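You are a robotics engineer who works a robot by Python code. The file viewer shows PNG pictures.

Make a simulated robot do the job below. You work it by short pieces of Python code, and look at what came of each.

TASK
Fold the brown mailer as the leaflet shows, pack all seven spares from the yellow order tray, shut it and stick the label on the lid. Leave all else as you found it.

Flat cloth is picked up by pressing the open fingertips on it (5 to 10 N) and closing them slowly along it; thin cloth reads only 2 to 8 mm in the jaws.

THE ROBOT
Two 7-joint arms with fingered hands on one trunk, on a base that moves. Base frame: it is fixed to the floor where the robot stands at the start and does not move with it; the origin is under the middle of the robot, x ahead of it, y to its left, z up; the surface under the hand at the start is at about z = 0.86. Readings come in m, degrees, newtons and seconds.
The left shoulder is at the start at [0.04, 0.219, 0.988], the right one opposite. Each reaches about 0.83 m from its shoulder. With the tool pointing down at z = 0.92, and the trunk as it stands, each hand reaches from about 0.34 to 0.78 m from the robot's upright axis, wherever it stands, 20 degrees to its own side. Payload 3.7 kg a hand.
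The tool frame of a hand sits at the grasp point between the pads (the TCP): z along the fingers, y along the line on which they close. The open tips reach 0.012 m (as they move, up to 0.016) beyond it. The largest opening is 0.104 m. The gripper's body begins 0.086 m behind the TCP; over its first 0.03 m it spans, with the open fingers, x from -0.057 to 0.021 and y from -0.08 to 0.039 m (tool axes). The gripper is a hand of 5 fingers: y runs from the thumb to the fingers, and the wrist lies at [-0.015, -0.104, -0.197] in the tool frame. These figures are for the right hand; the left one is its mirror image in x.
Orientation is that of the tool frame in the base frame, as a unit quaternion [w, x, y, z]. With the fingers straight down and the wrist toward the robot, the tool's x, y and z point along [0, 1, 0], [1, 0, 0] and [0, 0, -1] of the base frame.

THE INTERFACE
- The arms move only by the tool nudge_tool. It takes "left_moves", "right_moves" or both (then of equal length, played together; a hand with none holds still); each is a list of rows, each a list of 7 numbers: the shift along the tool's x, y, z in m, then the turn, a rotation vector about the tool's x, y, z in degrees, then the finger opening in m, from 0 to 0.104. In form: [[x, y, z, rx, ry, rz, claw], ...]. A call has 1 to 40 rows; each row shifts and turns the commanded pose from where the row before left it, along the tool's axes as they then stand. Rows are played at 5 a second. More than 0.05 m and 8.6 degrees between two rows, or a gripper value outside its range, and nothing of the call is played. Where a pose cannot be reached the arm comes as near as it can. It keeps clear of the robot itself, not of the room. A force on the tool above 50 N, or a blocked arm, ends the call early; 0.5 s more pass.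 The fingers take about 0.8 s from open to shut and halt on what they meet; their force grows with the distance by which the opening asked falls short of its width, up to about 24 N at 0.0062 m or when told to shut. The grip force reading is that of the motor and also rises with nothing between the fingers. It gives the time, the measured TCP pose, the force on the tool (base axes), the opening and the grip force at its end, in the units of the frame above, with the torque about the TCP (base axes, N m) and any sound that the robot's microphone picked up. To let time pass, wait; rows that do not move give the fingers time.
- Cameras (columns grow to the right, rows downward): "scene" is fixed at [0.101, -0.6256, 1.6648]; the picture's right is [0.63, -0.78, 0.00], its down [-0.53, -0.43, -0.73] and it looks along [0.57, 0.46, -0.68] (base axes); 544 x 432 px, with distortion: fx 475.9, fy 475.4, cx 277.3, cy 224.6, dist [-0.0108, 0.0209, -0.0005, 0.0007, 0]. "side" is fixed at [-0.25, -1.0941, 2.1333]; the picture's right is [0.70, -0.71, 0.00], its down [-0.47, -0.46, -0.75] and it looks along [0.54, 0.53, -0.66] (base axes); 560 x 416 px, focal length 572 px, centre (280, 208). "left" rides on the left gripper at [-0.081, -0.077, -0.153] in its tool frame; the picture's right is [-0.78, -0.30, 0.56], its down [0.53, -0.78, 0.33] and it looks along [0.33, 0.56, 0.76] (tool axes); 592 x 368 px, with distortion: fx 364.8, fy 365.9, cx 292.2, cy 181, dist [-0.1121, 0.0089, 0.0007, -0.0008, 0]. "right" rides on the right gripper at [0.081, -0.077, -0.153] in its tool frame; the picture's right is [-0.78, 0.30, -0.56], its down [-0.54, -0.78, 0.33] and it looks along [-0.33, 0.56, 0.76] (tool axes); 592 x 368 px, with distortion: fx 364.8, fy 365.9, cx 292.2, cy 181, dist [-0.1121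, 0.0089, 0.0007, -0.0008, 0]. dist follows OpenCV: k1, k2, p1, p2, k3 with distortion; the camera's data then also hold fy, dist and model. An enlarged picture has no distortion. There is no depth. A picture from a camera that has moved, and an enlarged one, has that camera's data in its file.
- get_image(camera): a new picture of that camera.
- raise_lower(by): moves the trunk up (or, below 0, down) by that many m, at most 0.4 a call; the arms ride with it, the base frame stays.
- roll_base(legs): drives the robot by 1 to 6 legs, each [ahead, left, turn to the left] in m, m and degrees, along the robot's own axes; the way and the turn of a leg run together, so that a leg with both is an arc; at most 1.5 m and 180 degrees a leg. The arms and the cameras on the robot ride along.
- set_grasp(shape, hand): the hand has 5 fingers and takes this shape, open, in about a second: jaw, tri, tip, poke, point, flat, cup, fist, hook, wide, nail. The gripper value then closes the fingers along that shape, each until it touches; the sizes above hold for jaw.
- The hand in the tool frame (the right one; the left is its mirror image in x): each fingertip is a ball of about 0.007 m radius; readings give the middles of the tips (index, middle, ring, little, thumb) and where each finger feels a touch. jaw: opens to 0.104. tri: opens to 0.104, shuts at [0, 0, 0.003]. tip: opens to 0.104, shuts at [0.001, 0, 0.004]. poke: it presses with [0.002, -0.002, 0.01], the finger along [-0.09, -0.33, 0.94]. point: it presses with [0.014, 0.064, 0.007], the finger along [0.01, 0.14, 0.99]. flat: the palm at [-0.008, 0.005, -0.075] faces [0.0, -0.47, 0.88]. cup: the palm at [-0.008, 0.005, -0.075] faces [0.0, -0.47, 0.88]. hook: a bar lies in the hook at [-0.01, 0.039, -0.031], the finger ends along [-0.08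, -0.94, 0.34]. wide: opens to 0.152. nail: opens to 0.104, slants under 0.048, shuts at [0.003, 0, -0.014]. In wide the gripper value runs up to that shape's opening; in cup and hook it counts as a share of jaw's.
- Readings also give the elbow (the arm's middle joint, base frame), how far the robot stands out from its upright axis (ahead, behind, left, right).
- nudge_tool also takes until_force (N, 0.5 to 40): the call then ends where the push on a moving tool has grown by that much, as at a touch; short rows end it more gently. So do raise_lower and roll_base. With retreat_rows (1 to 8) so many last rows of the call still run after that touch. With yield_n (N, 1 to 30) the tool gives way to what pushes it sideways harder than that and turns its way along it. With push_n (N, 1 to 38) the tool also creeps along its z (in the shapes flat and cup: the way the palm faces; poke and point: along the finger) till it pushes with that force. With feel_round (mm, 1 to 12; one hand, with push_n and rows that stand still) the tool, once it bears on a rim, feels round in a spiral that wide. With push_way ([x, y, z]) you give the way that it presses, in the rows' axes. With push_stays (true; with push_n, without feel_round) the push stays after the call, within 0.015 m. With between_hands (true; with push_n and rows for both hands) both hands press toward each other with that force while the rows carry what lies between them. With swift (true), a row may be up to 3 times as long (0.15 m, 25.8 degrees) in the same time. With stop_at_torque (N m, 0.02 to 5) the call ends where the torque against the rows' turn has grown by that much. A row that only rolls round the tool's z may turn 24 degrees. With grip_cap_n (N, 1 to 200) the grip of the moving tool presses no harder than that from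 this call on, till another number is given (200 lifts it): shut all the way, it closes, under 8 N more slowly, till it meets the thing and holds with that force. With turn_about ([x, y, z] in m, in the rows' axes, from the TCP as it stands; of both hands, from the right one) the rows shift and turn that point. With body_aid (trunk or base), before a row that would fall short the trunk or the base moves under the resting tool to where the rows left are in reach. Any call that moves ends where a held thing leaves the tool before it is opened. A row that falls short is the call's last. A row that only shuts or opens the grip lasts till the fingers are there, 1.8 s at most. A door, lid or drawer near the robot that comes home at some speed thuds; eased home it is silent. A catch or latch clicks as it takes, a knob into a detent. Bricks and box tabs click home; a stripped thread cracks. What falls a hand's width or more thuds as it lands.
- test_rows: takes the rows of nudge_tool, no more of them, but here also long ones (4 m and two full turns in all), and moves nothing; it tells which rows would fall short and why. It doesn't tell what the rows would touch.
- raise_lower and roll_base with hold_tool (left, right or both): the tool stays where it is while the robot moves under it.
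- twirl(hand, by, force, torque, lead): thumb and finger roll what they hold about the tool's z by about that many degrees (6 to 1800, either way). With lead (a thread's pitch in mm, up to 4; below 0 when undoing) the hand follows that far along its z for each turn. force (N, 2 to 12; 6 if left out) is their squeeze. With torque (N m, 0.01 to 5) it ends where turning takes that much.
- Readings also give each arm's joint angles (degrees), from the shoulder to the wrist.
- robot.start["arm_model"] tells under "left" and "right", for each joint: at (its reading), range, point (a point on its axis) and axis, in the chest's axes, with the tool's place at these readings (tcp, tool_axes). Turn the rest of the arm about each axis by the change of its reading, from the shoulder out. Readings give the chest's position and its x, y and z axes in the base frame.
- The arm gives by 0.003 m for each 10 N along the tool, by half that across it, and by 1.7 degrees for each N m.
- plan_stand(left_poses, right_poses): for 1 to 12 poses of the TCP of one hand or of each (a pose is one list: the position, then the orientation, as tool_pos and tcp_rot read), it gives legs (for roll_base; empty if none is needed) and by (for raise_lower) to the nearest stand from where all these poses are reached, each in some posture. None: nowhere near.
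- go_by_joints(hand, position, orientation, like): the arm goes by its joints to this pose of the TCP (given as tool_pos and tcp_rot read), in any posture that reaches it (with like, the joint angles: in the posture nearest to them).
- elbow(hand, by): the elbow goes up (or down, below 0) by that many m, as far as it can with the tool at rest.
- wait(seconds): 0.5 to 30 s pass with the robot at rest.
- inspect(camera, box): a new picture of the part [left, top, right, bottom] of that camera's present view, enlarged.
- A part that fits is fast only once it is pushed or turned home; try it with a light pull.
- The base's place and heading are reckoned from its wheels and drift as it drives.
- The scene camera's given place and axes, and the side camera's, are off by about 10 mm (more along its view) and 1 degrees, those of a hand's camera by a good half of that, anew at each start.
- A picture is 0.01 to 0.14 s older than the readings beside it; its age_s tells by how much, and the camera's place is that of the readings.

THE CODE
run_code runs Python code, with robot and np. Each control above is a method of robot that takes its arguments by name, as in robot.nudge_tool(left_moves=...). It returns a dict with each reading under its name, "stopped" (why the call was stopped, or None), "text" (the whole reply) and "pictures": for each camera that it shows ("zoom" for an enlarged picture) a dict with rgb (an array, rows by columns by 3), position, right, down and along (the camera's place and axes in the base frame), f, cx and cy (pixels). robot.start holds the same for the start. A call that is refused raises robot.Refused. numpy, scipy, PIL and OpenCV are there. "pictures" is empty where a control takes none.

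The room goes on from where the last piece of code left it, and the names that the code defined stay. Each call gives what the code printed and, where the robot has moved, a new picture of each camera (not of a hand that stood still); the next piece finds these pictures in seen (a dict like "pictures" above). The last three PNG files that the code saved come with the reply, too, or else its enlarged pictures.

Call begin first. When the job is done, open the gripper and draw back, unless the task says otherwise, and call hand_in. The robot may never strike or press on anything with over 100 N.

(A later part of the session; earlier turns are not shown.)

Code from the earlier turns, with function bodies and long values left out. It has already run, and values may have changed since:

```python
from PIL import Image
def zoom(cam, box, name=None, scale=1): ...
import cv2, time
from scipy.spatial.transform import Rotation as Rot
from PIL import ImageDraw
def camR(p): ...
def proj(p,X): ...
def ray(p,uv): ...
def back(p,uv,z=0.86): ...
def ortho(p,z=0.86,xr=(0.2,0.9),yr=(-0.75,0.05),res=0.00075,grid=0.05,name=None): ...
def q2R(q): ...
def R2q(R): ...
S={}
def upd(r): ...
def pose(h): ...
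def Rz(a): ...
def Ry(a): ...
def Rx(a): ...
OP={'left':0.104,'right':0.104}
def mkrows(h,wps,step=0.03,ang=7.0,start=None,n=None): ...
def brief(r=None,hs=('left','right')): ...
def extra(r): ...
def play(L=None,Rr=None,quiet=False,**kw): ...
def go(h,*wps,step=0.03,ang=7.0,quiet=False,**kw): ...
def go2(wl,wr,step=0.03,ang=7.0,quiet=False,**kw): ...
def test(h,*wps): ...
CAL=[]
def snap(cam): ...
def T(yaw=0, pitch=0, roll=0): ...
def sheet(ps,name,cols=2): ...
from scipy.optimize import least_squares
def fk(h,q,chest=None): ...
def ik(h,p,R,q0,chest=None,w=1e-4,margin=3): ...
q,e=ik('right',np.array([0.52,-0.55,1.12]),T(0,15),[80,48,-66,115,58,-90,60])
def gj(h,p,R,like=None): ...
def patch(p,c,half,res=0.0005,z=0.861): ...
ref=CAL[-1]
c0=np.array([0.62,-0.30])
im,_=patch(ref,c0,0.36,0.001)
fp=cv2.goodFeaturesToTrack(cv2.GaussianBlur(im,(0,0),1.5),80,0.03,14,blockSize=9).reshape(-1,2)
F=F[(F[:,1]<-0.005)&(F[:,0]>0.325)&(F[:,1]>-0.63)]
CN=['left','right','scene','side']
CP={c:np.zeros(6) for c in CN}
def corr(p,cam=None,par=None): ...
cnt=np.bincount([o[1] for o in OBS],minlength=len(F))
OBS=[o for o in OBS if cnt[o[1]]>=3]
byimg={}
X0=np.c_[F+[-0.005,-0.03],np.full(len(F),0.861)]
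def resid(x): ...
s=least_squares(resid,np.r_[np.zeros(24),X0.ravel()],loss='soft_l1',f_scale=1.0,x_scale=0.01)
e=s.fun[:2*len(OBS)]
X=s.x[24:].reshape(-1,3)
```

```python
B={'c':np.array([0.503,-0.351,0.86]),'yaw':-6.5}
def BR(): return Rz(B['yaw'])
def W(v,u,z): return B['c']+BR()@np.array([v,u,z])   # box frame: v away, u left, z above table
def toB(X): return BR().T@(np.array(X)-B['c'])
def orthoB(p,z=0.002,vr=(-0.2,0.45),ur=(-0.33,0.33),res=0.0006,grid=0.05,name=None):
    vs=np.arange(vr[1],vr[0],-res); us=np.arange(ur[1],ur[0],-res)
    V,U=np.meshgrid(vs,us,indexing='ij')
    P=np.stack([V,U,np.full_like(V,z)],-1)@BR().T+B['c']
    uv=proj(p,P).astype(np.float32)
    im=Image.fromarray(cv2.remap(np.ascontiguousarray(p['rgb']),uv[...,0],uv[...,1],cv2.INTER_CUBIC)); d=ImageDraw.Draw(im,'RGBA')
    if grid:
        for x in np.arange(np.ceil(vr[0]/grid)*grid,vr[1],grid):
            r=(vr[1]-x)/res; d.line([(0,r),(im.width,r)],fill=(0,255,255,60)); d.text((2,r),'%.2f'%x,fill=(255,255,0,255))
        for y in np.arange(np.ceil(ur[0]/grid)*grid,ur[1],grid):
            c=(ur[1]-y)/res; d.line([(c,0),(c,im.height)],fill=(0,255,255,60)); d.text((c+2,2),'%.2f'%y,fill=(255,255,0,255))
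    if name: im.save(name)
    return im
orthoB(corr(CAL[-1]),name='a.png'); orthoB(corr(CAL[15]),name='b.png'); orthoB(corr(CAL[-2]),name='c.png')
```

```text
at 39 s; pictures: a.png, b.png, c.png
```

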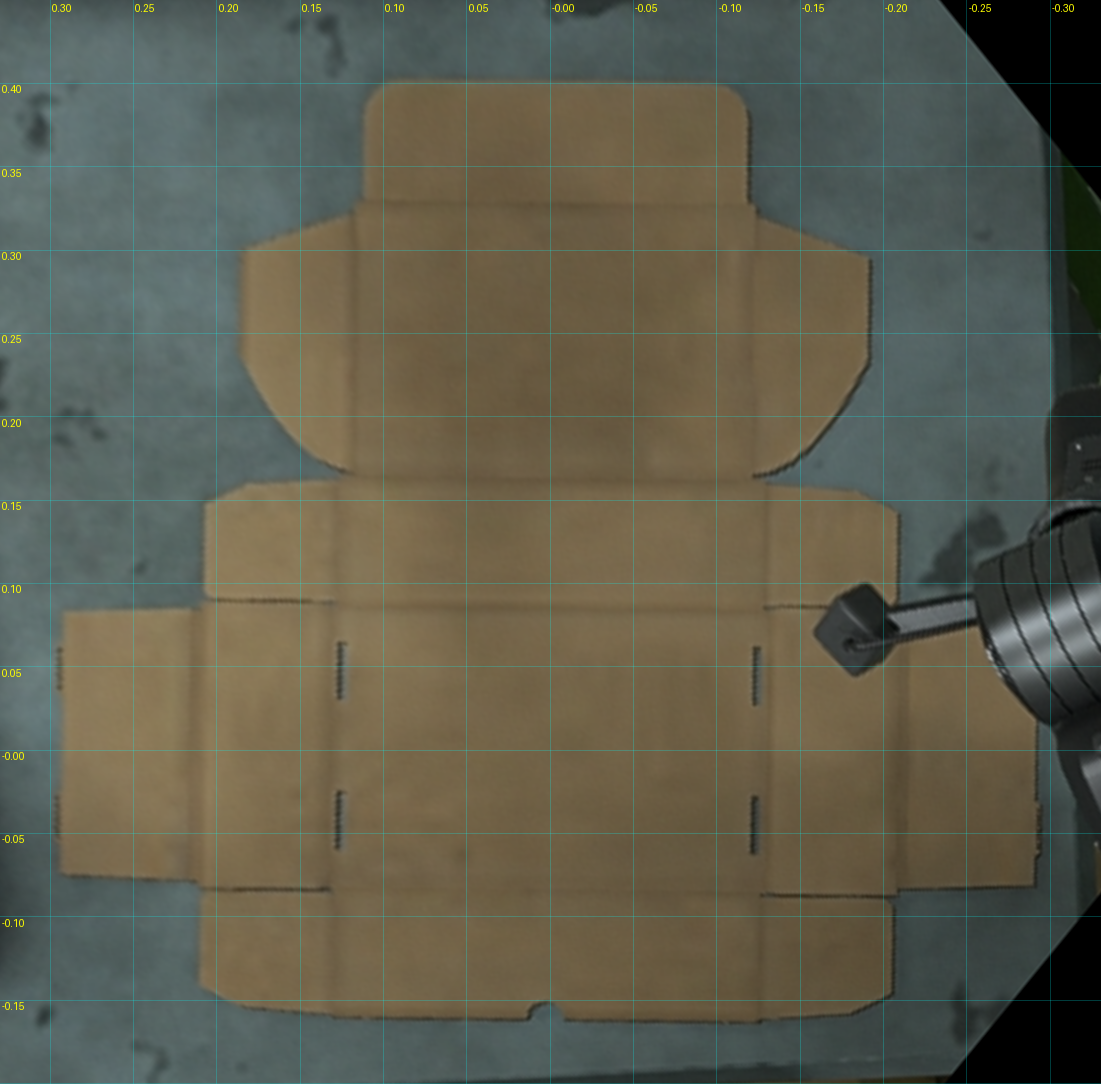

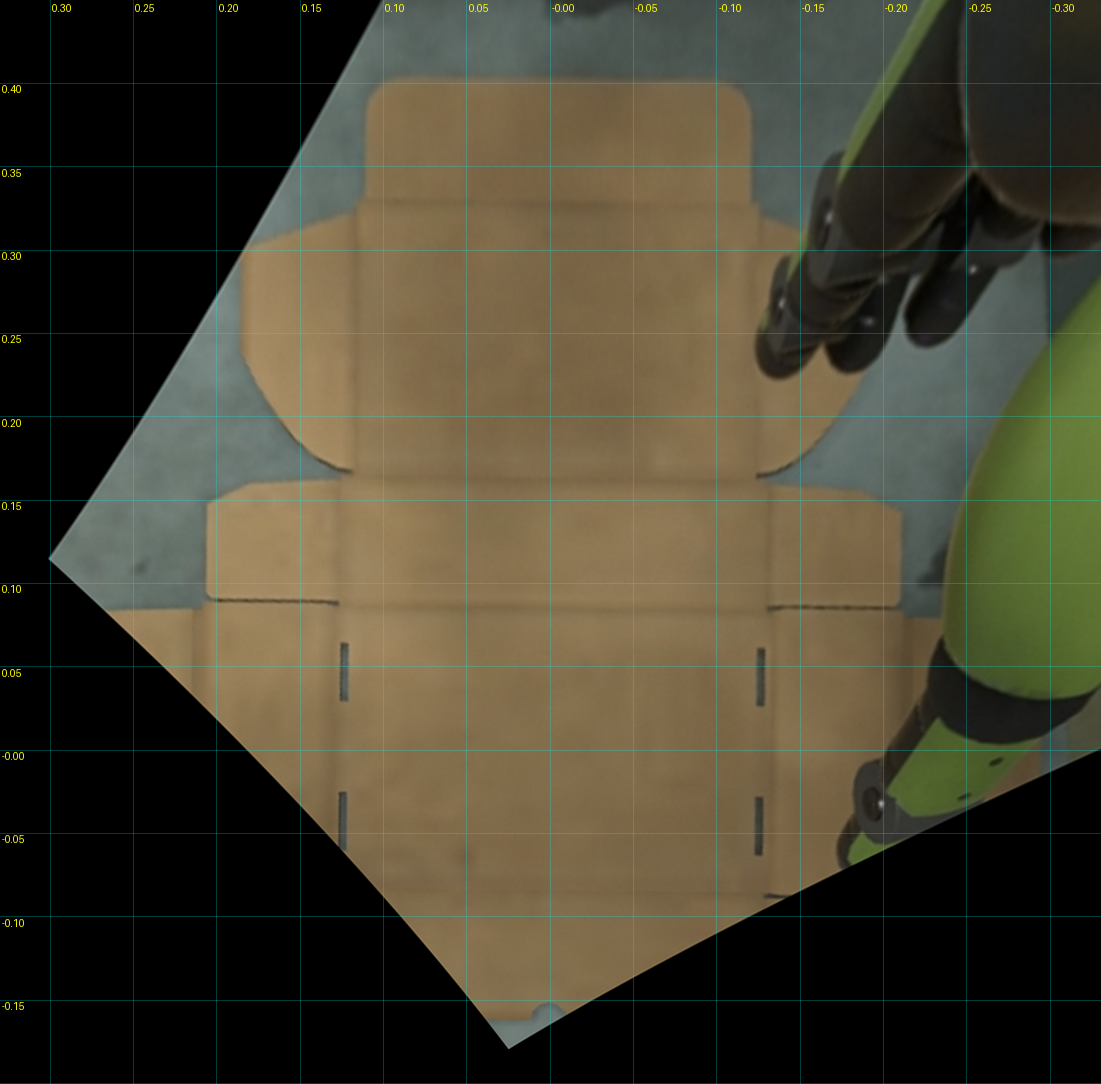

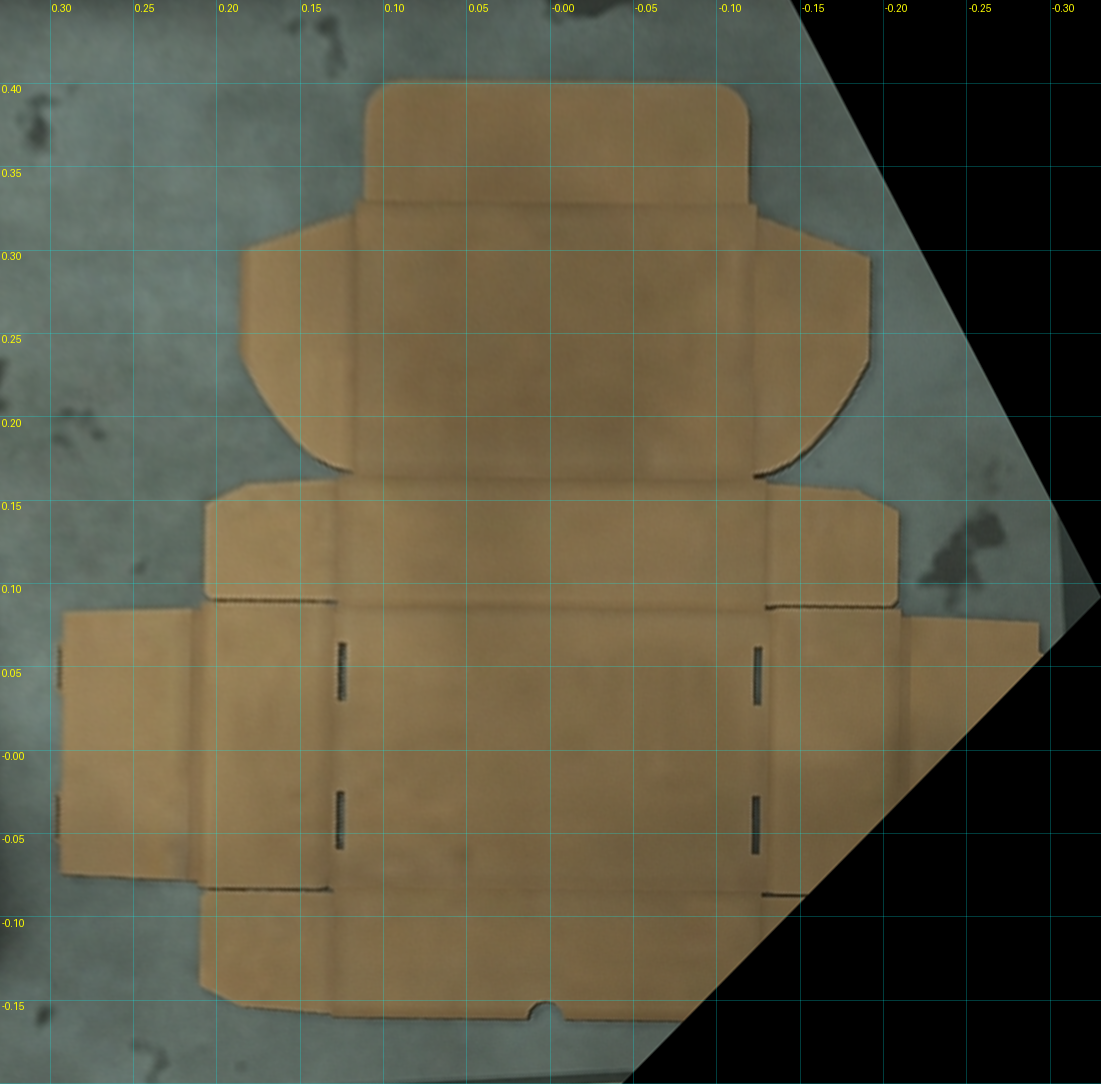

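```python
B['yaw']=-7.1; B['c']=np.array([0.5035,-0.3508,0.86])
def shape(h,s):
    r=upd(robot.set_grasp(shape=s,hand=h)); OP[h]=min(S[h+'_opening'],0.104 if s!='wide' else 0.152); extra(r); print(h,s,S[h+'_opening'],S[h+'_fingertips']); return r
go2([([0.50,-0.16,1.08],T(-45,20))],[([0.62,-0.44,1.02],T(0,0))])
shape('right','nail')
for o in(0.06,0.045,0.03,0.015,0.0):
    r=play(None,[[0,0,0,0,0,0,o]]*3,quiet=True); print(o,S['right_opening'],S['right_fingertips'])
    if o==0.03: p=snap('left'); pr=snap('right')
sheet([p,pr],'a.png')
```

```text
left p [ 0.4982 -0.1606  1.0822] F [0.7 0.5 0.2] M [-0.02  0.01 -0.01] op 0.1034 gf 0.0 q [ 82.  63. -64. 114.  88. -52.   7.]
  right p [ 0.618  -0.4405  1.0192] F [ 0.1 -0.3  0.1] M [-0.03  0.01  0.  ] op 0.1037 gf 0.0 q [ 88.  28. -73.  83.  56. -82.  52.]
right nail 0.0982 [[-0.0006, 0.0577, 0.0024], [-0.0096, -0.0027, -0.0444], [-0.0249, -0.007, -0.0521], [-0.0375, -0.0096, -0.0566], [0.0005, -0.0592, 0.0023]]
0.06 0.0599 [[0.0012, 0.0369, -0.0048], [-0.009, -0.0028, -0.0469], [-0.0245, -0.007, -0.0552], [-0.0361, -0.0084, -0.0614], [0.0003, -0.0377, -0.0065]]
0.045 0.0448 [[0.0012, 0.03, -0.0142], [-0.0084, -0.004, -0.0473], [-0.0245, -0.007, -0.0552], [-0.0372, -0.0078, -0.0609], [0.0009, -0.0311, -0.0153]]
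0.03 0.03 [[0.0023, 0.0219, -0.0134], [-0.0093, -0.0038, -0.0485], [-0.0243, -0.0064, -0.0567], [-0.0357, -0.0075, -0.0619], [0.0017, -0.023, -0.0147]]
0.015 0.0155 [[0.0033, 0.0157, -0.0141], [-0.0086, -0.0037, -0.048], [-0.0243, -0.0064, -0.0567], [-0.0368, -0.0075, -0.0625], [0.0019, -0.0149, -0.0147]]
0.0 0.0002 [[0.0037, 0.0038, -0.014], [-0.0083, -0.0045, -0.0482], [-0.0244, -0.0075, -0.0567], [-0.0356, -0.0078, -0.0628], [0.0018, -0.007, -0.0148]]
at 51 s; pictures: scene, right, left, side, a.png
```

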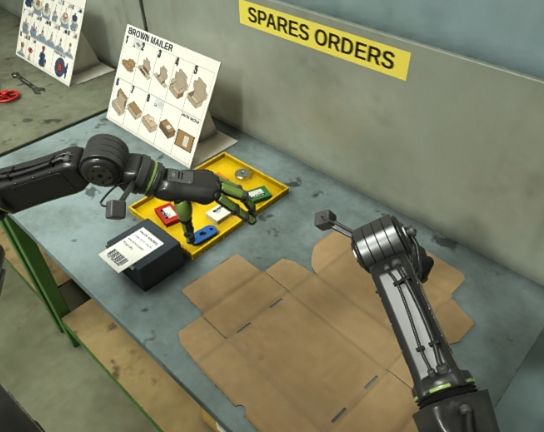

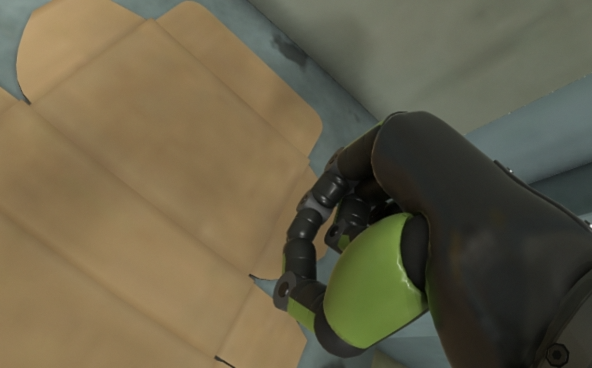

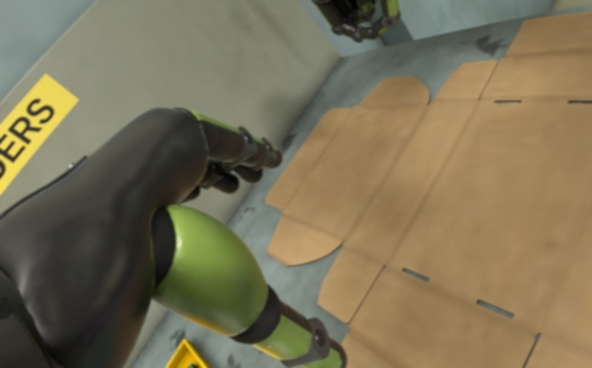

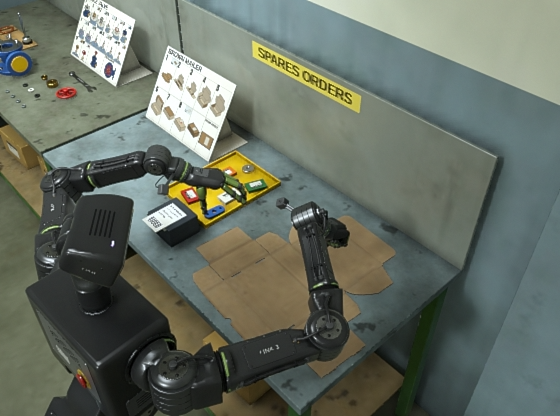

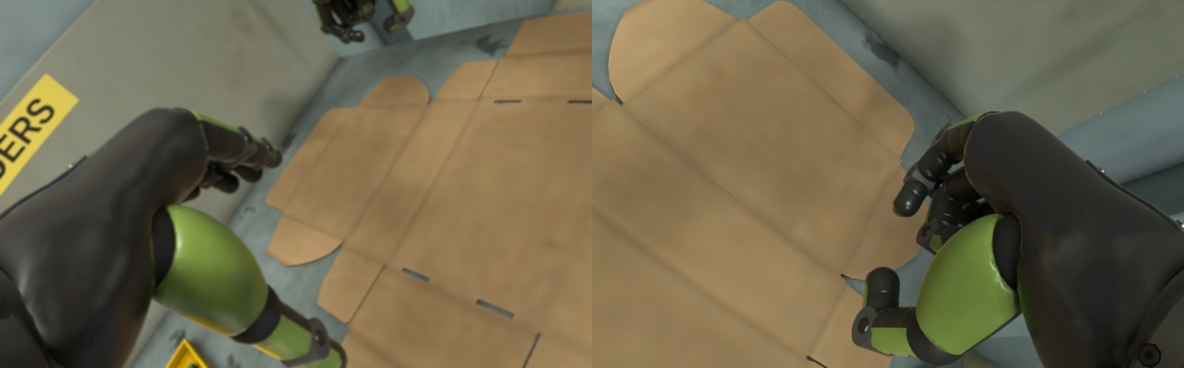

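```python
def zat(cam,X,half,name=None,scale=1):
    # zoom around world point X with half-size in metres
    if cam in('left','right'): p=corr(snap(cam))
    else: p=corr(robot.start['pictures'][cam],cam)
    uv=proj(p,np.array(X)); d=np.dot(np.array(X)-p['position'],p['along']); hp=half*p['f']/d
    H,Wd=p['rgb'].shape[:2]; a=Wd/H
    box=[max(0,uv[0]-hp*a),max(0,uv[1]-hp),min(Wd,uv[0]+hp*a),min(H,uv[1]+hp)]
    z=dict(zoom(cam,[int(round(b)) for b in box],name,scale)); z['cam']=cam
    return corr(z)
go2([([0.60,-0.20,0.97],T(-30,35))],[([0.62,-0.44,1.00],T(0,0),0.04)])
ims=[]
c=pose('right')[0]+[0,0,0.04]
ims.append(zat('left',c,0.085))
ims.append(zat('left',pose('right')[0]+[0,0,0.015],0.03))
for s_ in('tip','poke','point','jaw'):
    shape('right',s_)
    if s_ in('tip','jaw'): play(None,[[0,0,0,0,0,0,0.02]]*4,quiet=True); print(S['right_fingertips'])
    ims.append(zat('left',c,0.085))
sheet(ims,'a.png')
```

```text
left p [ 0.6    -0.1995  0.9675] F [0.4 0.1 0.2] M [-0.06  0.01  0.03] op 0.1034 gf 0.0 q [ 60.  49. -63. 106.  34. -34.  40.]
  right p [ 0.6183 -0.4405  0.9986] F [-0.3  0.1 -0.6] M [-0.04 -0.02  0.04] op 0.0398 gf 0.1 q [ 87.  28. -73.  83.  56. -81.  52.]
Traceback (most recent call last):
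  File "code15", line 15, in <module>
    ims.append(zat('left',pose('right')[0]+[0,0,0.015],0.03))
               ~~~^^^^^^^^^^^^^^^^^^^^^^^^^^^^^^^^^^^^^^^^^^
  File "code15", line 9, in zat
    z=dict(zoom(cam,[int(round(b)) for b in box],name,scale)); z['cam']=cam
           ~~~~^^^^^^^^^^^^^^^^^^^^^^^^^^^^^^^^^^^^^^^^^^^^^
  File "code2", line 3, in zoom
    r=robot.inspect(camera=cam, box=list(box))
Refused: -7 is not a number from 0 to 368
at 53 s; pictures: scene, right, left, side, 075_zoom.png
```

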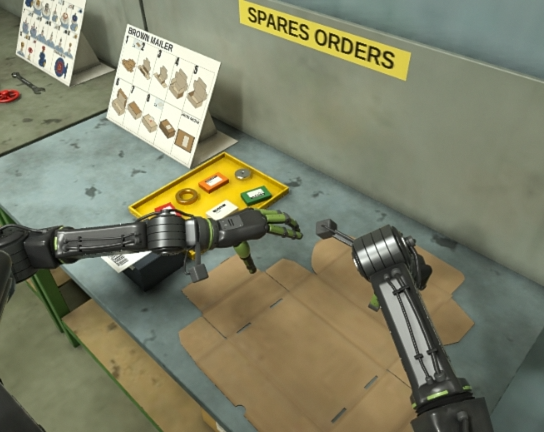

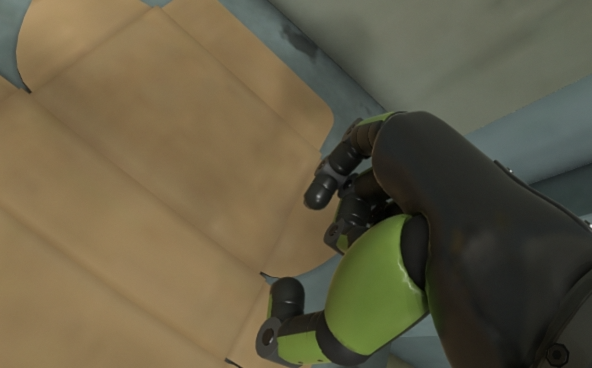

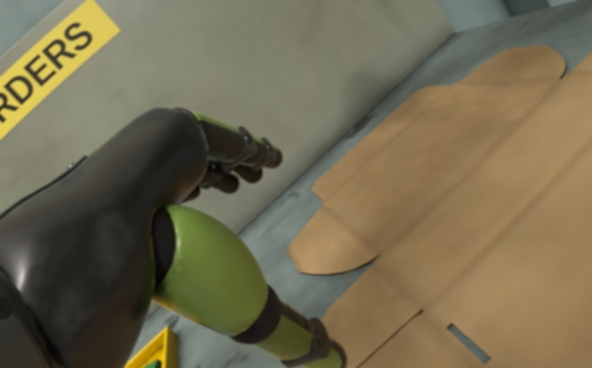

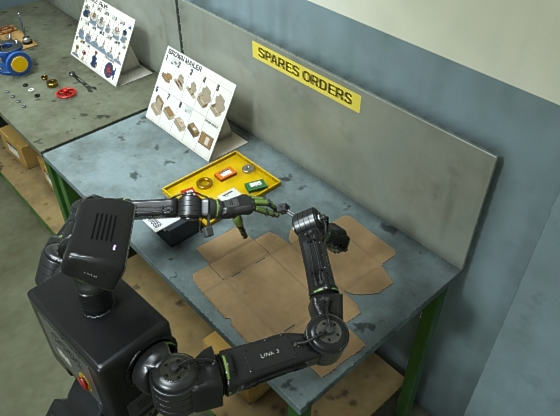

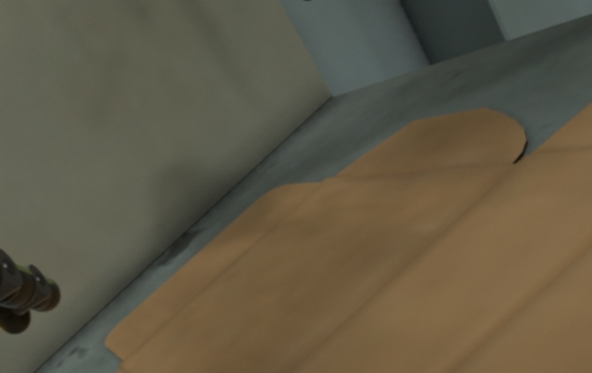

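```python
CAMT={}
for h in('left','right'):
    p=corr([c for c in CAL if c['cam']==h][0]); tp,tR=p['tool']
    CAMT[h]=(tR.T@(p['position']-tp), tR.T@camR(p).T); print(h,CAMT[h])
def lookpose(h,campos,target,Rref=None,px=None):
    cp,cR=CAMT[h]; px=px or ((420,160) if h=='left' else (165,160))
    d=cR@np.array([(px[0]-292)/365,(px[1]-181)/365,1]); d/=np.linalg.norm(d)
    Rref=pose(h)[1] if Rref is None else Rref
    w=np.array(target)-np.array(campos); w/=np.linalg.norm(w)
    a=Rref@d; ax=np.cross(a,w); ang=np.arctan2(np.linalg.norm(ax),a@w)
    R=Rot.from_rotvec(ax/np.linalg.norm(ax)*ang).as_matrix()@Rref
    return np.array(campos)-R@cp,R
p,R=lookpose('left',[0.50,-0.12,1.04],[0.60,-0.44,1.03],T(-50,40)); print(p,R,ik('left',p,R,S['left_joint angles']))
test('left',(p,R))
```

```text
left (array([-0.0821, -0.0822, -0.1576]), array([[-0.7794,  0.5333,  0.3288],
       [-0.2971, -0.7766,  0.5557],
       [ 0.5517,  0.3353,  0.7637]]))
right (array([ 0.083 , -0.0817, -0.1566]), array([[-0.7717, -0.5382, -0.3389],
       [ 0.2918, -0.7731,  0.5631],
       [-0.5651,  0.3356,  0.7536]]))
[ 0.6276 -0.268   1.0274] [[ 0.9574  0.2042  0.2041]
 [ 0.2773 -0.4533 -0.8471]
 [-0.0805  0.8676 -0.4906]] (array([ 78.6704,  33.7403, -89.0834,  59.2015,  12.6037,  50.1027,  75.5728]), np.float64(9.324101429292146e-06))
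every row is in reach
left fingertips at the last pose, as now bent (base frame): [[0.633, -0.3, 1.077], [0.65, -0.296, 1.076], [0.666, -0.289, 1.078], [0.676, -0.267, 1.083], [0.615, -0.244, 0.976]]
at 53 s; pictures: scene, side
```

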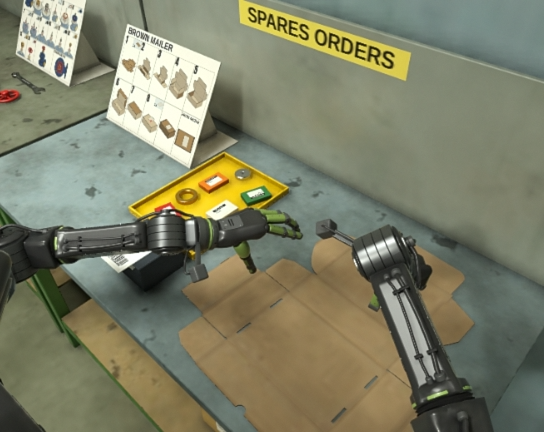

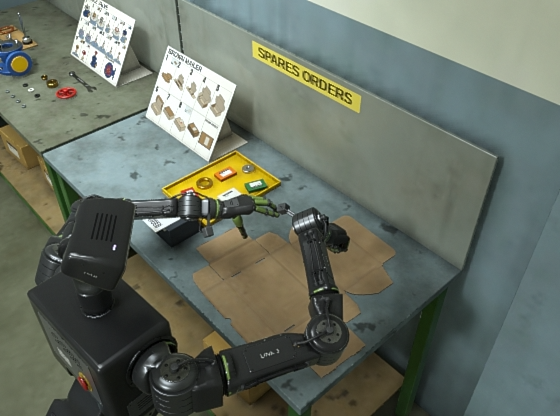

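```python
p,R=lookpose('left',[0.54,-0.10,1.05],[0.56,-0.47,1.05],T(-50,40)); print(p)
go2([(p,R)],[([0.58,-0.47,1.01],T(0,0))])
def planeview(p,o,ex,ey,xr,yr,res=0.0004,grid=0.02):
    xs=np.arange(xr[0],xr[1],res); ys=np.arange(yr[0],yr[1],res)
    Xg,Yg=np.meshgrid(xs,ys)
    P=np.array(o)+Xg[...,None]*np.array(ex)+Yg[...,None]*np.array(ey)
    uv=proj(p,P).astype(np.float32)
    rgb=p['rgb']; 
    im=Image.fromarray(cv2.remap(np.ascontiguousarray(rgb),uv[...,0],uv[...,1],cv2.INTER_CUBIC)); d=ImageDraw.Draw(im,'RGBA')
    if grid:
      for x in np.arange(np.ceil(xr[0]/grid)*grid,xr[1],grid):
        c=(x-xr[0])/res; d.line([(c,0),(c,im.height)],fill=(0,255,255,60)); d.text((c+2,2),'%d'%round(x*1000),fill=(255,255,0,255))
      for y in np.arange(np.ceil(yr[0]/grid)*grid,yr[1],grid):
        r=(y-yr[0])/res; d.line([(0,r),(im.width,r)],fill=(0,255,255,60)); d.text((2,r),'%d'%round(y*1000),fill=(255,255,0,255))
    return im
def gam(p,g=0.6):
    q=dict(p); q['rgb']=(255*(p['rgb']/255.)**g).astype(np.uint8); return q
def handview():
    tp,tR=pose('right'); z=gam(zat('left',tp+[0,0,0.04],0.10))
    return planeview(z,tp,tR[:,1],tR[:,2],(-0.11,0.10),(-0.15,0.03))
ims=[handview()]
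play(None,[[0,0,0,0,0,0,0.0]]*4,quiet=True); ims.append(handview())
for s_ in('tip','poke','point','jaw'):
    shape('right',s_)
    if s_ in('tip','jaw'): play(None,[[0,0,0,0,0,0,0.02]]*4,quiet=True); print(S['right_fingertips'])
    ims.append(handview())
sheet(ims,'a.png')
```

```text
[ 0.6268 -0.2752  1.0392]
  left p [ 0.6247 -0.2749  1.0375] F [-0.4  0.2 -0.5] M [0.01 0.01 0.01] op 0.1034 gf 0.1 q [ 82.  18. -98.  27.  18.  80.  84.]
  right p [ 0.5805 -0.4694  1.0104] F [0.3 0.1 0.2] M [ 0.   -0.03 -0.02] op 0.0402 gf 0.1 q [ 88.  36. -74.  95.  59. -84.  55.]
right tip 0.0933 [[-0.0003, 0.0547, 0.0031], [-0.0095, -0.0042, -0.0472], [-0.0251, -0.0068, -0.0593], [-0.0358, -0.0076, -0.0647], [-0.0001, -0.055, 0.003]]
[[-0.0002, 0.0166, 0.005], [-0.0095, -0.0042, -0.0472], [-0.0255, -0.0068, -0.0569], [-0.0365, -0.0086, -0.0619], [-0.0003, -0.0181, 0.0025]]
right poke 0.0 [[0.0012, 0.0062, 0.0051], [-0.0094, -0.0021, -0.0437], [-0.0243, -0.0069, -0.0487], [-0.038, -0.0092, -0.055], [0.0111, 0.0006, -0.0368]]
right point 0.0 [[0.0144, 0.0608, 0.0017], [-0.01, -0.0077, -0.0548], [-0.0249, -0.0102, -0.057], [-0.0381, -0.0099, -0.0616], [0.018, 0.0323, -0.0261]]
right jaw 0.0939 [[0.0069, 0.0591, 0.0036], [-0.0106, 0.0547, 0.0038], [-0.0275, 0.0503, 0.0018], [-0.0422, 0.0472, -0.0143], [0.0023, -0.0557, 0.0034]]
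[[0.0055, 0.0168, 0.0031], [-0.0113, 0.0165, 0.0038], [-0.0273, 0.0177, -0.0005], [-0.043, 0.0193, -0.0121], [0.0002, -0.018, 0.003]]
at 70 s; pictures: scene, right, left, side, a.png
```

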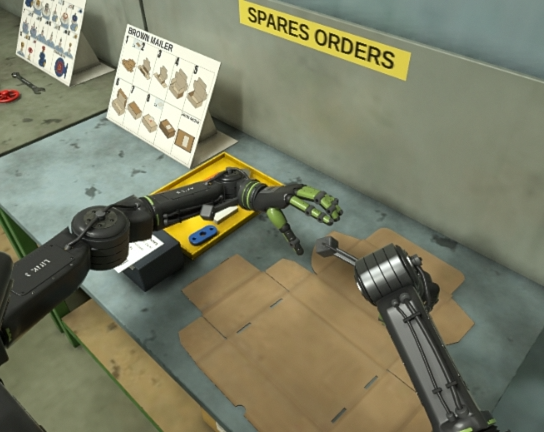

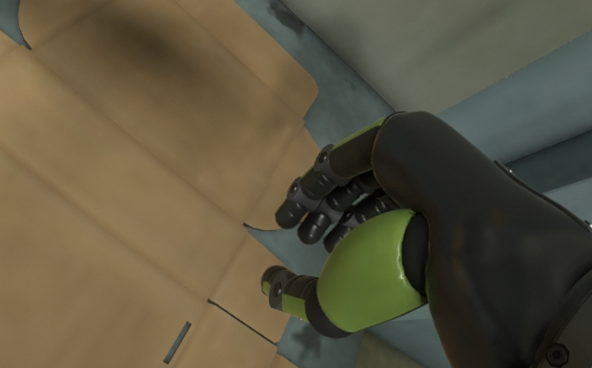

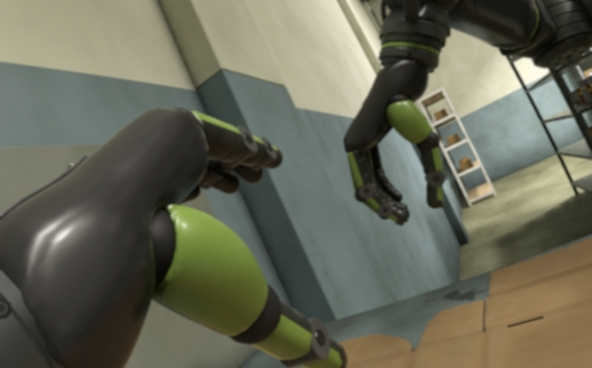

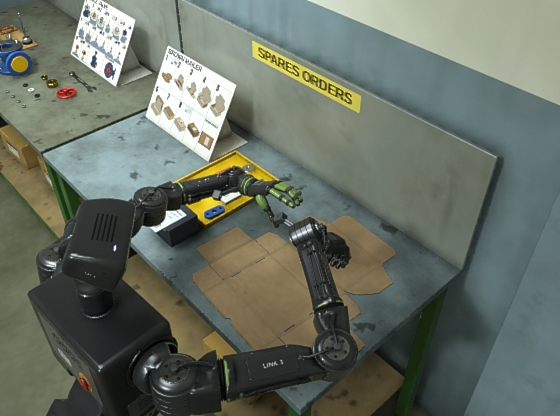

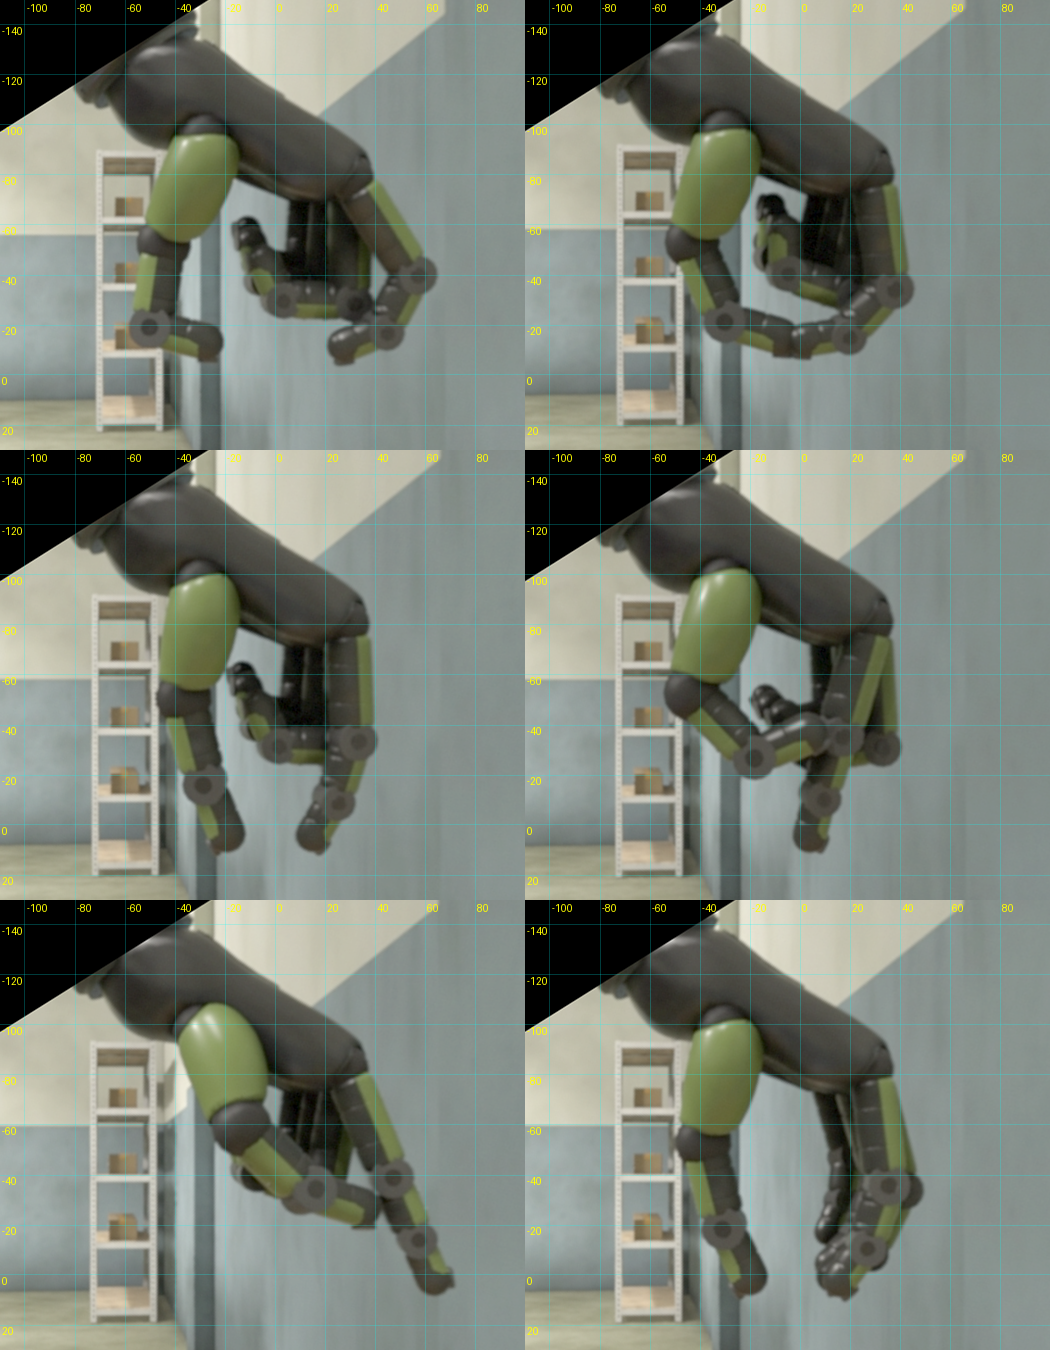

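```python
go2([([0.56,-0.16,1.05],T(-40,25))],[([0.55,-0.52,1.02],T(0,10))])
# ---------- box model (box frame: v away, u left, z up) ----------
HV,HU,HW,EU,LD,WU,Z0=0.0855,0.1315,0.076,0.1285,0.166,0.119,0.001
A=dict(F=0,K=0,FL=0,FR=0,KL=0,KR=0,SL=0,SR=0,IL=0,IR=0,L=0,WL=0,WR=0,T=0)
def hinge(pt,ax,ang):
    R=Rot.from_rotvec(np.array(ax,float)*np.radians(ang)).as_matrix(); M=np.eye(4); M[:3,:3]=R; M[:3,3]=np.array(pt)-R@np.array(pt); return M
def frames(a):
    M={'base':np.eye(4)}
    M['F']=hinge([-HV,0,Z0],[0,1,0],a['F']); M['K']=hinge([HV,0,Z0],[0,-1,0],a['K'])
    M['L']=M['K']@hinge([HV+HW,0,Z0],[0,-1,0],a['L']); M['T']=M['L']@hinge([HV+HW+LD,0,Z0],[0,-1,0],a['T'])
    for s,n in((1,'L'),(-1,'R')):
        M['F'+n]=M['F']@hinge([0,s*EU,Z0],[s,0,0],a['F'+n]); M['K'+n]=M['K']@hinge([0,s*EU,Z0],[s,0,0],a['K'+n])
        M['S'+n]=hinge([0,s*HU,Z0],[s,0,0],a['S'+n]); M['P'+n]=M['S'+n]@hinge([0,s*0.208,Z0],[s,0,0],a['I'+n]/2)
        M['I'+n]=M['P'+n]@hinge([0,s*0.215,Z0],[s,0,0],a['I'+n]/2); M['W'+n]=M['L']@hinge([0,s*WU,Z0],[s,0,0],a['W'+n])
    return M
PG={'base':[(-HV,-HU),(HV,-HU),(HV,HU),(-HV,HU)],'F':[(-HV-HW,-EU),(-HV,-EU),(-HV,EU),(-HV-HW,EU)],'K':[(HV,-EU),(HV+HW,-EU),(HV+HW,EU),(HV,EU)],
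 'L':[(HV+HW,-WU),(HV+HW+LD,-WU),(HV+HW+LD,WU),(HV+HW,WU)],'T':[(0.3275,-.115),(0.388,-.115),(0.397,-.11),(0.401,-.10),(0.401,.10),(0.397,.11),(0.388,.115),(0.3275,.115)]}
for s,n in((1,'L'),(-1,'R')):
    e=[(0.088,EU),(0.088,.208),(0.145,.208),(0.157,.184),(0.160,EU)]
    PG['F'+n]=[(-v,s*u) for v,u in e]; PG['K'+n]=[(v,s*u) for v,u in e]
    PG['S'+n]=[(-.086,s*HU),(.086,s*HU),(.086,s*.208),(-.086,s*.208)]; PG['P'+n]=[(-.085,s*.208),(.085,s*.208),(.085,s*.215),(-.085,s*.215)]
    PG['I'+n]=[(-.082,s*.215),(.082,s*.215),(.079,s*.292),(-.079,s*.292)]
    PG['W'+n]=[(v,s*u) for v,u in[(.165,WU),(.169,.137),(.184,.156),(.235,.188),(.299,.188),(.322,WU)]]
def PT(k,v,u,n=0.0,a=None):
    # world point of flat-blank coordinate (v,u), n above its inner face
    M=frames(A if a is None else {**A,**a})[k]; return W(*(M@np.array([v,u,Z0+n,1]))[:3])
def polys(a=None):
    M=frames(A if a is None else {**A,**a})
    return {k:(np.array([[v,u,Z0,1] for v,u in g])@M[k].T)[:,:3]@BR().T+B['c'] for k,g in PG.items()}
def overlay(p,a=None,scale=2,col=(0,255,0,170),extra_pts=None):
    im=Image.fromarray(p['rgb']).resize((p['rgb'].shape[1]*scale,p['rgb'].shape[0]*scale),Image.BICUBIC); d=ImageDraw.Draw(im,'RGBA')
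    for k,g in polys(a).items():
        for i in range(len(g)):
            l=np.linspace(g[i],g[(i+1)%len(g)],8); Y=(l-p['position'])@camR(p).T
            ok=(Y[:,2]>0.02)&(np.hypot(Y[:,0],Y[:,1])<1.4*Y[:,2])
            uv=(proj(p,l)+0.5)*scale
            for j in range(7):
                if ok[j] and ok[j+1]: d.line([tuple(uv[j]),tuple(uv[j+1])],fill=col)
    for X in (extra_pts if extra_pts is not None else []):
        u=(proj(p,X)+0.5)*scale; d.ellipse([u[0]-3,u[1]-3,u[0]+3,u[1]+3],outline=(255,0,0,255))
    return im
# ---------- hand model (right hand, mm) ----------
def handmodel(h,shp,o):
    o=o*1000; caps=[]
    def lerp(tab):
        ks=sorted(tab); return np.array([np.interp(o,ks,[np.ravel(tab[k])[i] for k in ks]) for i in range(np.size(tab[ks[0]]))]).reshape(-1,2)
    curl=[(30,-33),(2,-32),(-4,-48)]
    jawI={0:[(27,-33),(17,-10),(7,4)],20:[(35,-35),(26,-11),(17,3)],60:[(49,-39),(46,-13),(37,3)],104:[(55,-42),(60,-16),(59,3)]}
    jawT={0:[(-35,-50),(-21,-16),(-8,3)],20:[(-37,-50),(-29,-16),(-18,3)],104:[(-48,-55),(-58,-20),(-60,2)]}
    if shp=='nail':
        I=lerp({0:[(38,-34),(20,-14),(5,-14)],45:[(59,-41),(47,-17),(30,-14)],60:[(57,-41),(50,-16),(37,-5)],104:jawI[104]}); Th=lerp({0:[(-42,-53),(-29,-21),(-7,-15)],45:[(-47,-55),(-53,-20),(-31,-15)],60:[(-46,-55),(-54,-20),(-38,-6)],104:jawT[104]}); O=[curl]*3
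    elif shp=='tip': I=lerp(jawI); Th=lerp(jawT); O=[curl]*3
    elif shp=='jaw': I=lerp(jawI); Th=lerp(jawT); O=[I,I+[0,-3],I+[0,-17]]
    elif shp=='tri': I=lerp(jawI); Th=lerp(jawT); O=[I,curl,curl]
    elif shp=='poke': I=np.array([(17,-36),(10,-10),(6,5)]); Th=np.array([(-44,-52),(-18,-27),(1,-37)]); O=[[(32,-31),(3,-28),(-2,-44)]]+[curl]*2
    elif shp=='point': I=np.array([(47,-38),(57,-14),(61,2)]); Th=np.array([(-16,-58),(16,-34),(32,-26)]); O=[[(22,-33),(-5,-37),(-8,-55)]]*3
    ix={'jaw':6,'tri':6,'point':14}.get(shp,1); tx={'point':18,'poke':11}.get(shp,0)
    def chain(name,pts,rs):
        for i in range(len(pts)-1): caps.append((name,np.array(pts[i],float),np.array(pts[i+1],float),rs[i],rs[i+1]))
    chain('index',[(12,27,-80),((12+ix)/2,*I[0]),((4+2*ix)/2.3,*I[1]),(ix,*I[2])],[10,8.5,7.5,7])
    for k,(x,g) in enumerate(zip((-10,-27,-43),O)):
        g=np.array(g,float); 
        if shp not in('jaw',) and k>0: g=g+[-4*k,-5*k]
        chain('f%d'%k,[(x,27-3*k,-80-3*k)]+[(x,*q) for q in g],[10,8.5,7.5,7])
    chain('thumb',[(5,-28,-92),(5,*Th[0]),((tx+3)/2,*Th[1]),(tx,*Th[2])],[16,13,8,7])
    for x in(8,-10,-27,-42): chain('palm',[(x,22,-86),(x*0.8-3,-20,-105),(x*0.6-6,-55,-125)],[14,17,24])
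    chain('wrist',[(-15,-65,-147),(-15,-104,-197)],[40,52]); chain('cam',[(83,-84,-162),(20,-90,-175)],[26,12])
    P=[];Rr=[];N=[]
    for n,a,b,r0,r1 in caps:
        for t in np.linspace(0,1,max(2,int(np.linalg.norm(b-a)/(0.6*min(r0,r1)))+1)): P.append(a+(b-a)*t); Rr.append(r0+(r1-r0)*t); N.append(n)
    P=np.array(P)/1000
    if h=='left': P[:,0]*=-1
    return P,np.array(Rr)/1000,np.array(N)
def handworld(h,p,R,shp,o):
    P,r,N=handmodel(h,shp,o); return P@R.T+p,r,N
def polydist(P,g):
    n=np.cross(g[1]-g[0],g[2]-g[1]); n/=np.linalg.norm(n); d=(P-g[0])@n; inside=np.ones(len(P),bool); best=np.full(len(P),9.)
    for i in range(len(g)):
        a,b=g[i],g[(i+1)%len(g)]; e=b-a; inside&=(np.cross(e,P-a)@n)>=0
        t=np.clip((P-a)@e/(e@e),0,1); best=np.minimum(best,np.linalg.norm(P-a-t[:,None]*e,axis=1))
    return np.where(inside,abs(d),best)
def clear(h,p,R,shp,o,a=None,thr=0.006,other=None):
    P,r,N=handworld(h,p,R,shp,o); out={}
    def rec(k,d):
        for n in np.unique(N):
            m=d[N==n].min()
            if m<thr: out[n+'-'+k]=round(m*1000,1)
    for k,g in polys(a).items(): rec(k,polydist(P,g)-r-0.001)
    rec('table',P[:,2]-r-B['c'][2])
    if other is not None:
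        P2,r2,N2=handworld(*other); D=np.linalg.norm(P[:,None]-P2[None],axis=2)-r[:,None]-r2[None]
        i,j=np.unravel_index(D.argmin(),D.shape); out['hands %s/%s'%(N[i],N2[j])]=round(D.min()*1000)
    return {k:float(v) for k,v in out.items()}
def TB(yaw=0,pitch=0,roll=0): return T(yaw+B['yaw'],pitch,roll)
def at(h,X,R,off):  # TCP pose that puts right-hand tool offset 'off' at X
    off=np.array(off,float)*([-1,1,1] if h=='left' else [1,1,1]); return (np.array(X)-R@off,R)
POKE=[0.0012,0.0062,0.0051]; POINT=[0.0144,0.0608,0.0017]
pl=at('left',W(0.02,0.10,0.009),TB(-40,19),POKE)
pr=at('right',W(-0.175,-0.05,0.008),TB(0,6),[0.001,-0.031,-0.015])
print(clear('left',*pl,'poke',0,other=('right',*pr,'nail',0.045)),clear('right',*pr,'nail',0.045))
print(ik('left',*pl,[80,48,-66,115,58,-60,40]),ik('right',*pr,[80,48,-66,115,58,-90,60]))
overlay(corr(CAL[-2]),scale=2).save('a.png')
```

```text
left p [ 0.5604 -0.1596  1.0534] F [ 0.2 -1.2  0. ] M [-0.02  0.01 -0.01] op 0.1034 gf 0.0 q [  46.   17.   -1.  105. -129.   92.  166.]
  right p [ 0.5479 -0.5219  1.02  ] F [ 0.2 -0.5  0.4] M [-0.03 -0.05  0.01] op 0.0226 gf 0.0 q [ 83.  50. -70. 112.  51. -81.  59.]
{'index-base': 0.0, 'index-table': 2.0, 'hands cam/cam': 89.0} {'index-F': 4.4, 'thumb-table': 1.0}
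(array([ 64.5737,  46.3681, -77.7656, 103.9095,  57.7354, -32.9475,  16.6569]), np.float64(2.856961380277671e-06)) (array([  65.1048,   26.8654,  -91.9533,  136.2179,   23.172 , -111.9999,  104.3792]), np.float64(5.701999343350866e-06))
at 75 s; pictures: scene, right, left, side, a.png
```

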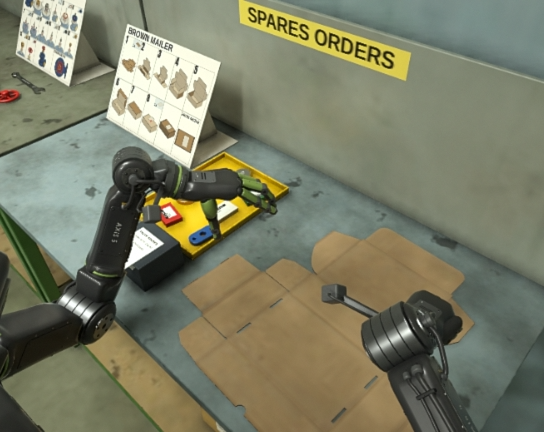

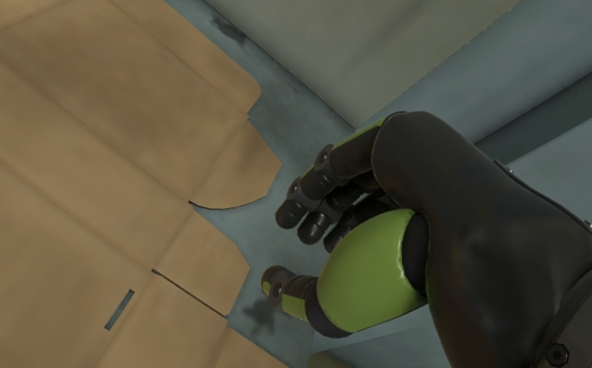

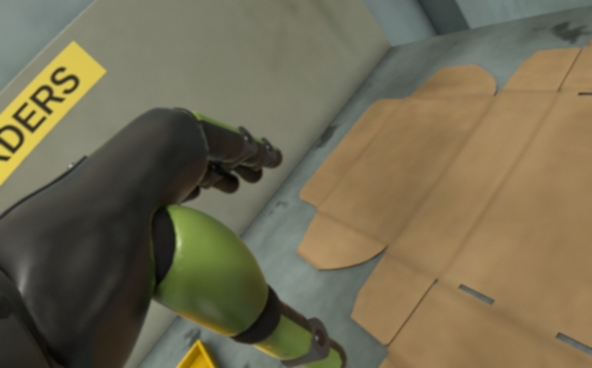

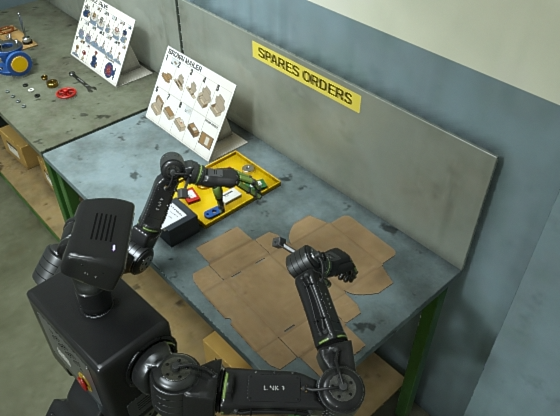

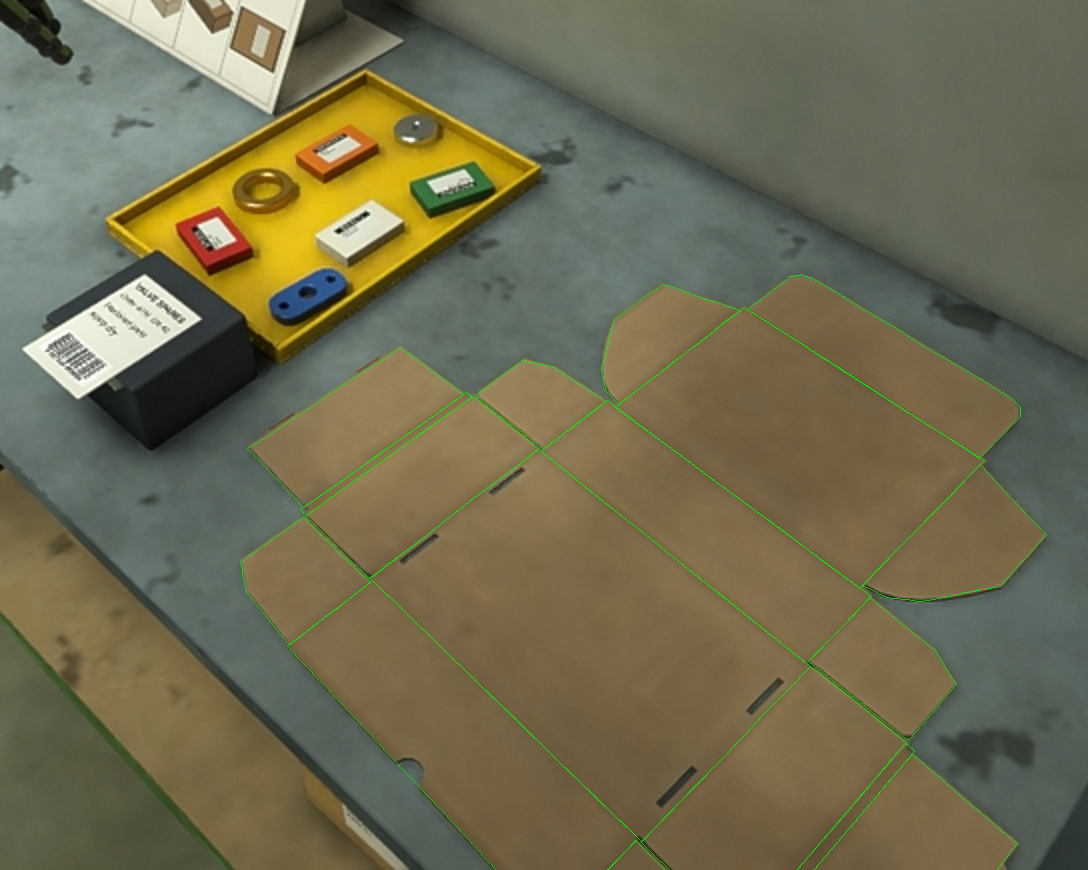

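```python
QN=[78,48,-68,108,58,-70,45]
go('left',([0.56,-0.12,1.12],None))
q,e=ik('left',np.array([0.54,-0.10,1.12]),T(-20,15),QN); print(q,e)
gj('left',[0.54,-0.10,1.12],T(-20,15),q)
r=upd(robot.roll_base(legs=[[-0.10,0,0]])); print(r['stopped'],S['robot x, y, heading'],S['chest position']); brief()
print(ik('left',*pl,QN),ik('right',*pr,QN))
```

```text
left p [ 0.5613 -0.1192  1.1187] F [ 0.4 -0.2  0.6] M [0.   0.   0.03] op 0.1034 gf 0.0 q [  57.   21.    2.  100. -124.   98.  166.]
[ 87.7953  56.8964 -58.5424 106.9791  72.2006 -72.9463  28.9205] 1.2813287009468467e-06
  left p [ 0.5373 -0.1006  1.1213] F [-0.1 -0.3 -0.7] M [-0.01 -0.01 -0.03] op 0.1034 gf 0.2 q [ 94.  58. -65. 107.  75. -70.  30.]
None [-0.0979, -0.3218, 0.1] [-0.0992, -0.3203, 1.1331]
  left p [ 0.441  -0.0995  1.1192] F [ 0.8 -0.2  0.7] M [-0.01 -0.01  0.  ] op 0.1034 gf 0.0 q [ 94.  58. -65. 106.  75. -70.  30.]
  right p [ 0.4501 -0.5196  1.0214] F [ 0.7  0.3 -0.2] M [0.   0.02 0.02] op 0.0226 gf 0.1 q [ 84.  50. -71. 112.  52. -81.  59.]
(array([ 63.2775,  31.9795, -65.6135,  76.8433,  76.305 , -38.2549, -12.6275]), np.float64(7.269810569889151e-06)) (array([ 62.9633,  28.7298, -79.8753, 119.8259,  24.144 , -99.0429,  87.4527]), np.float64(3.3617198490438266e-06))
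at 83 s; pictures: scene, right, left, side
```

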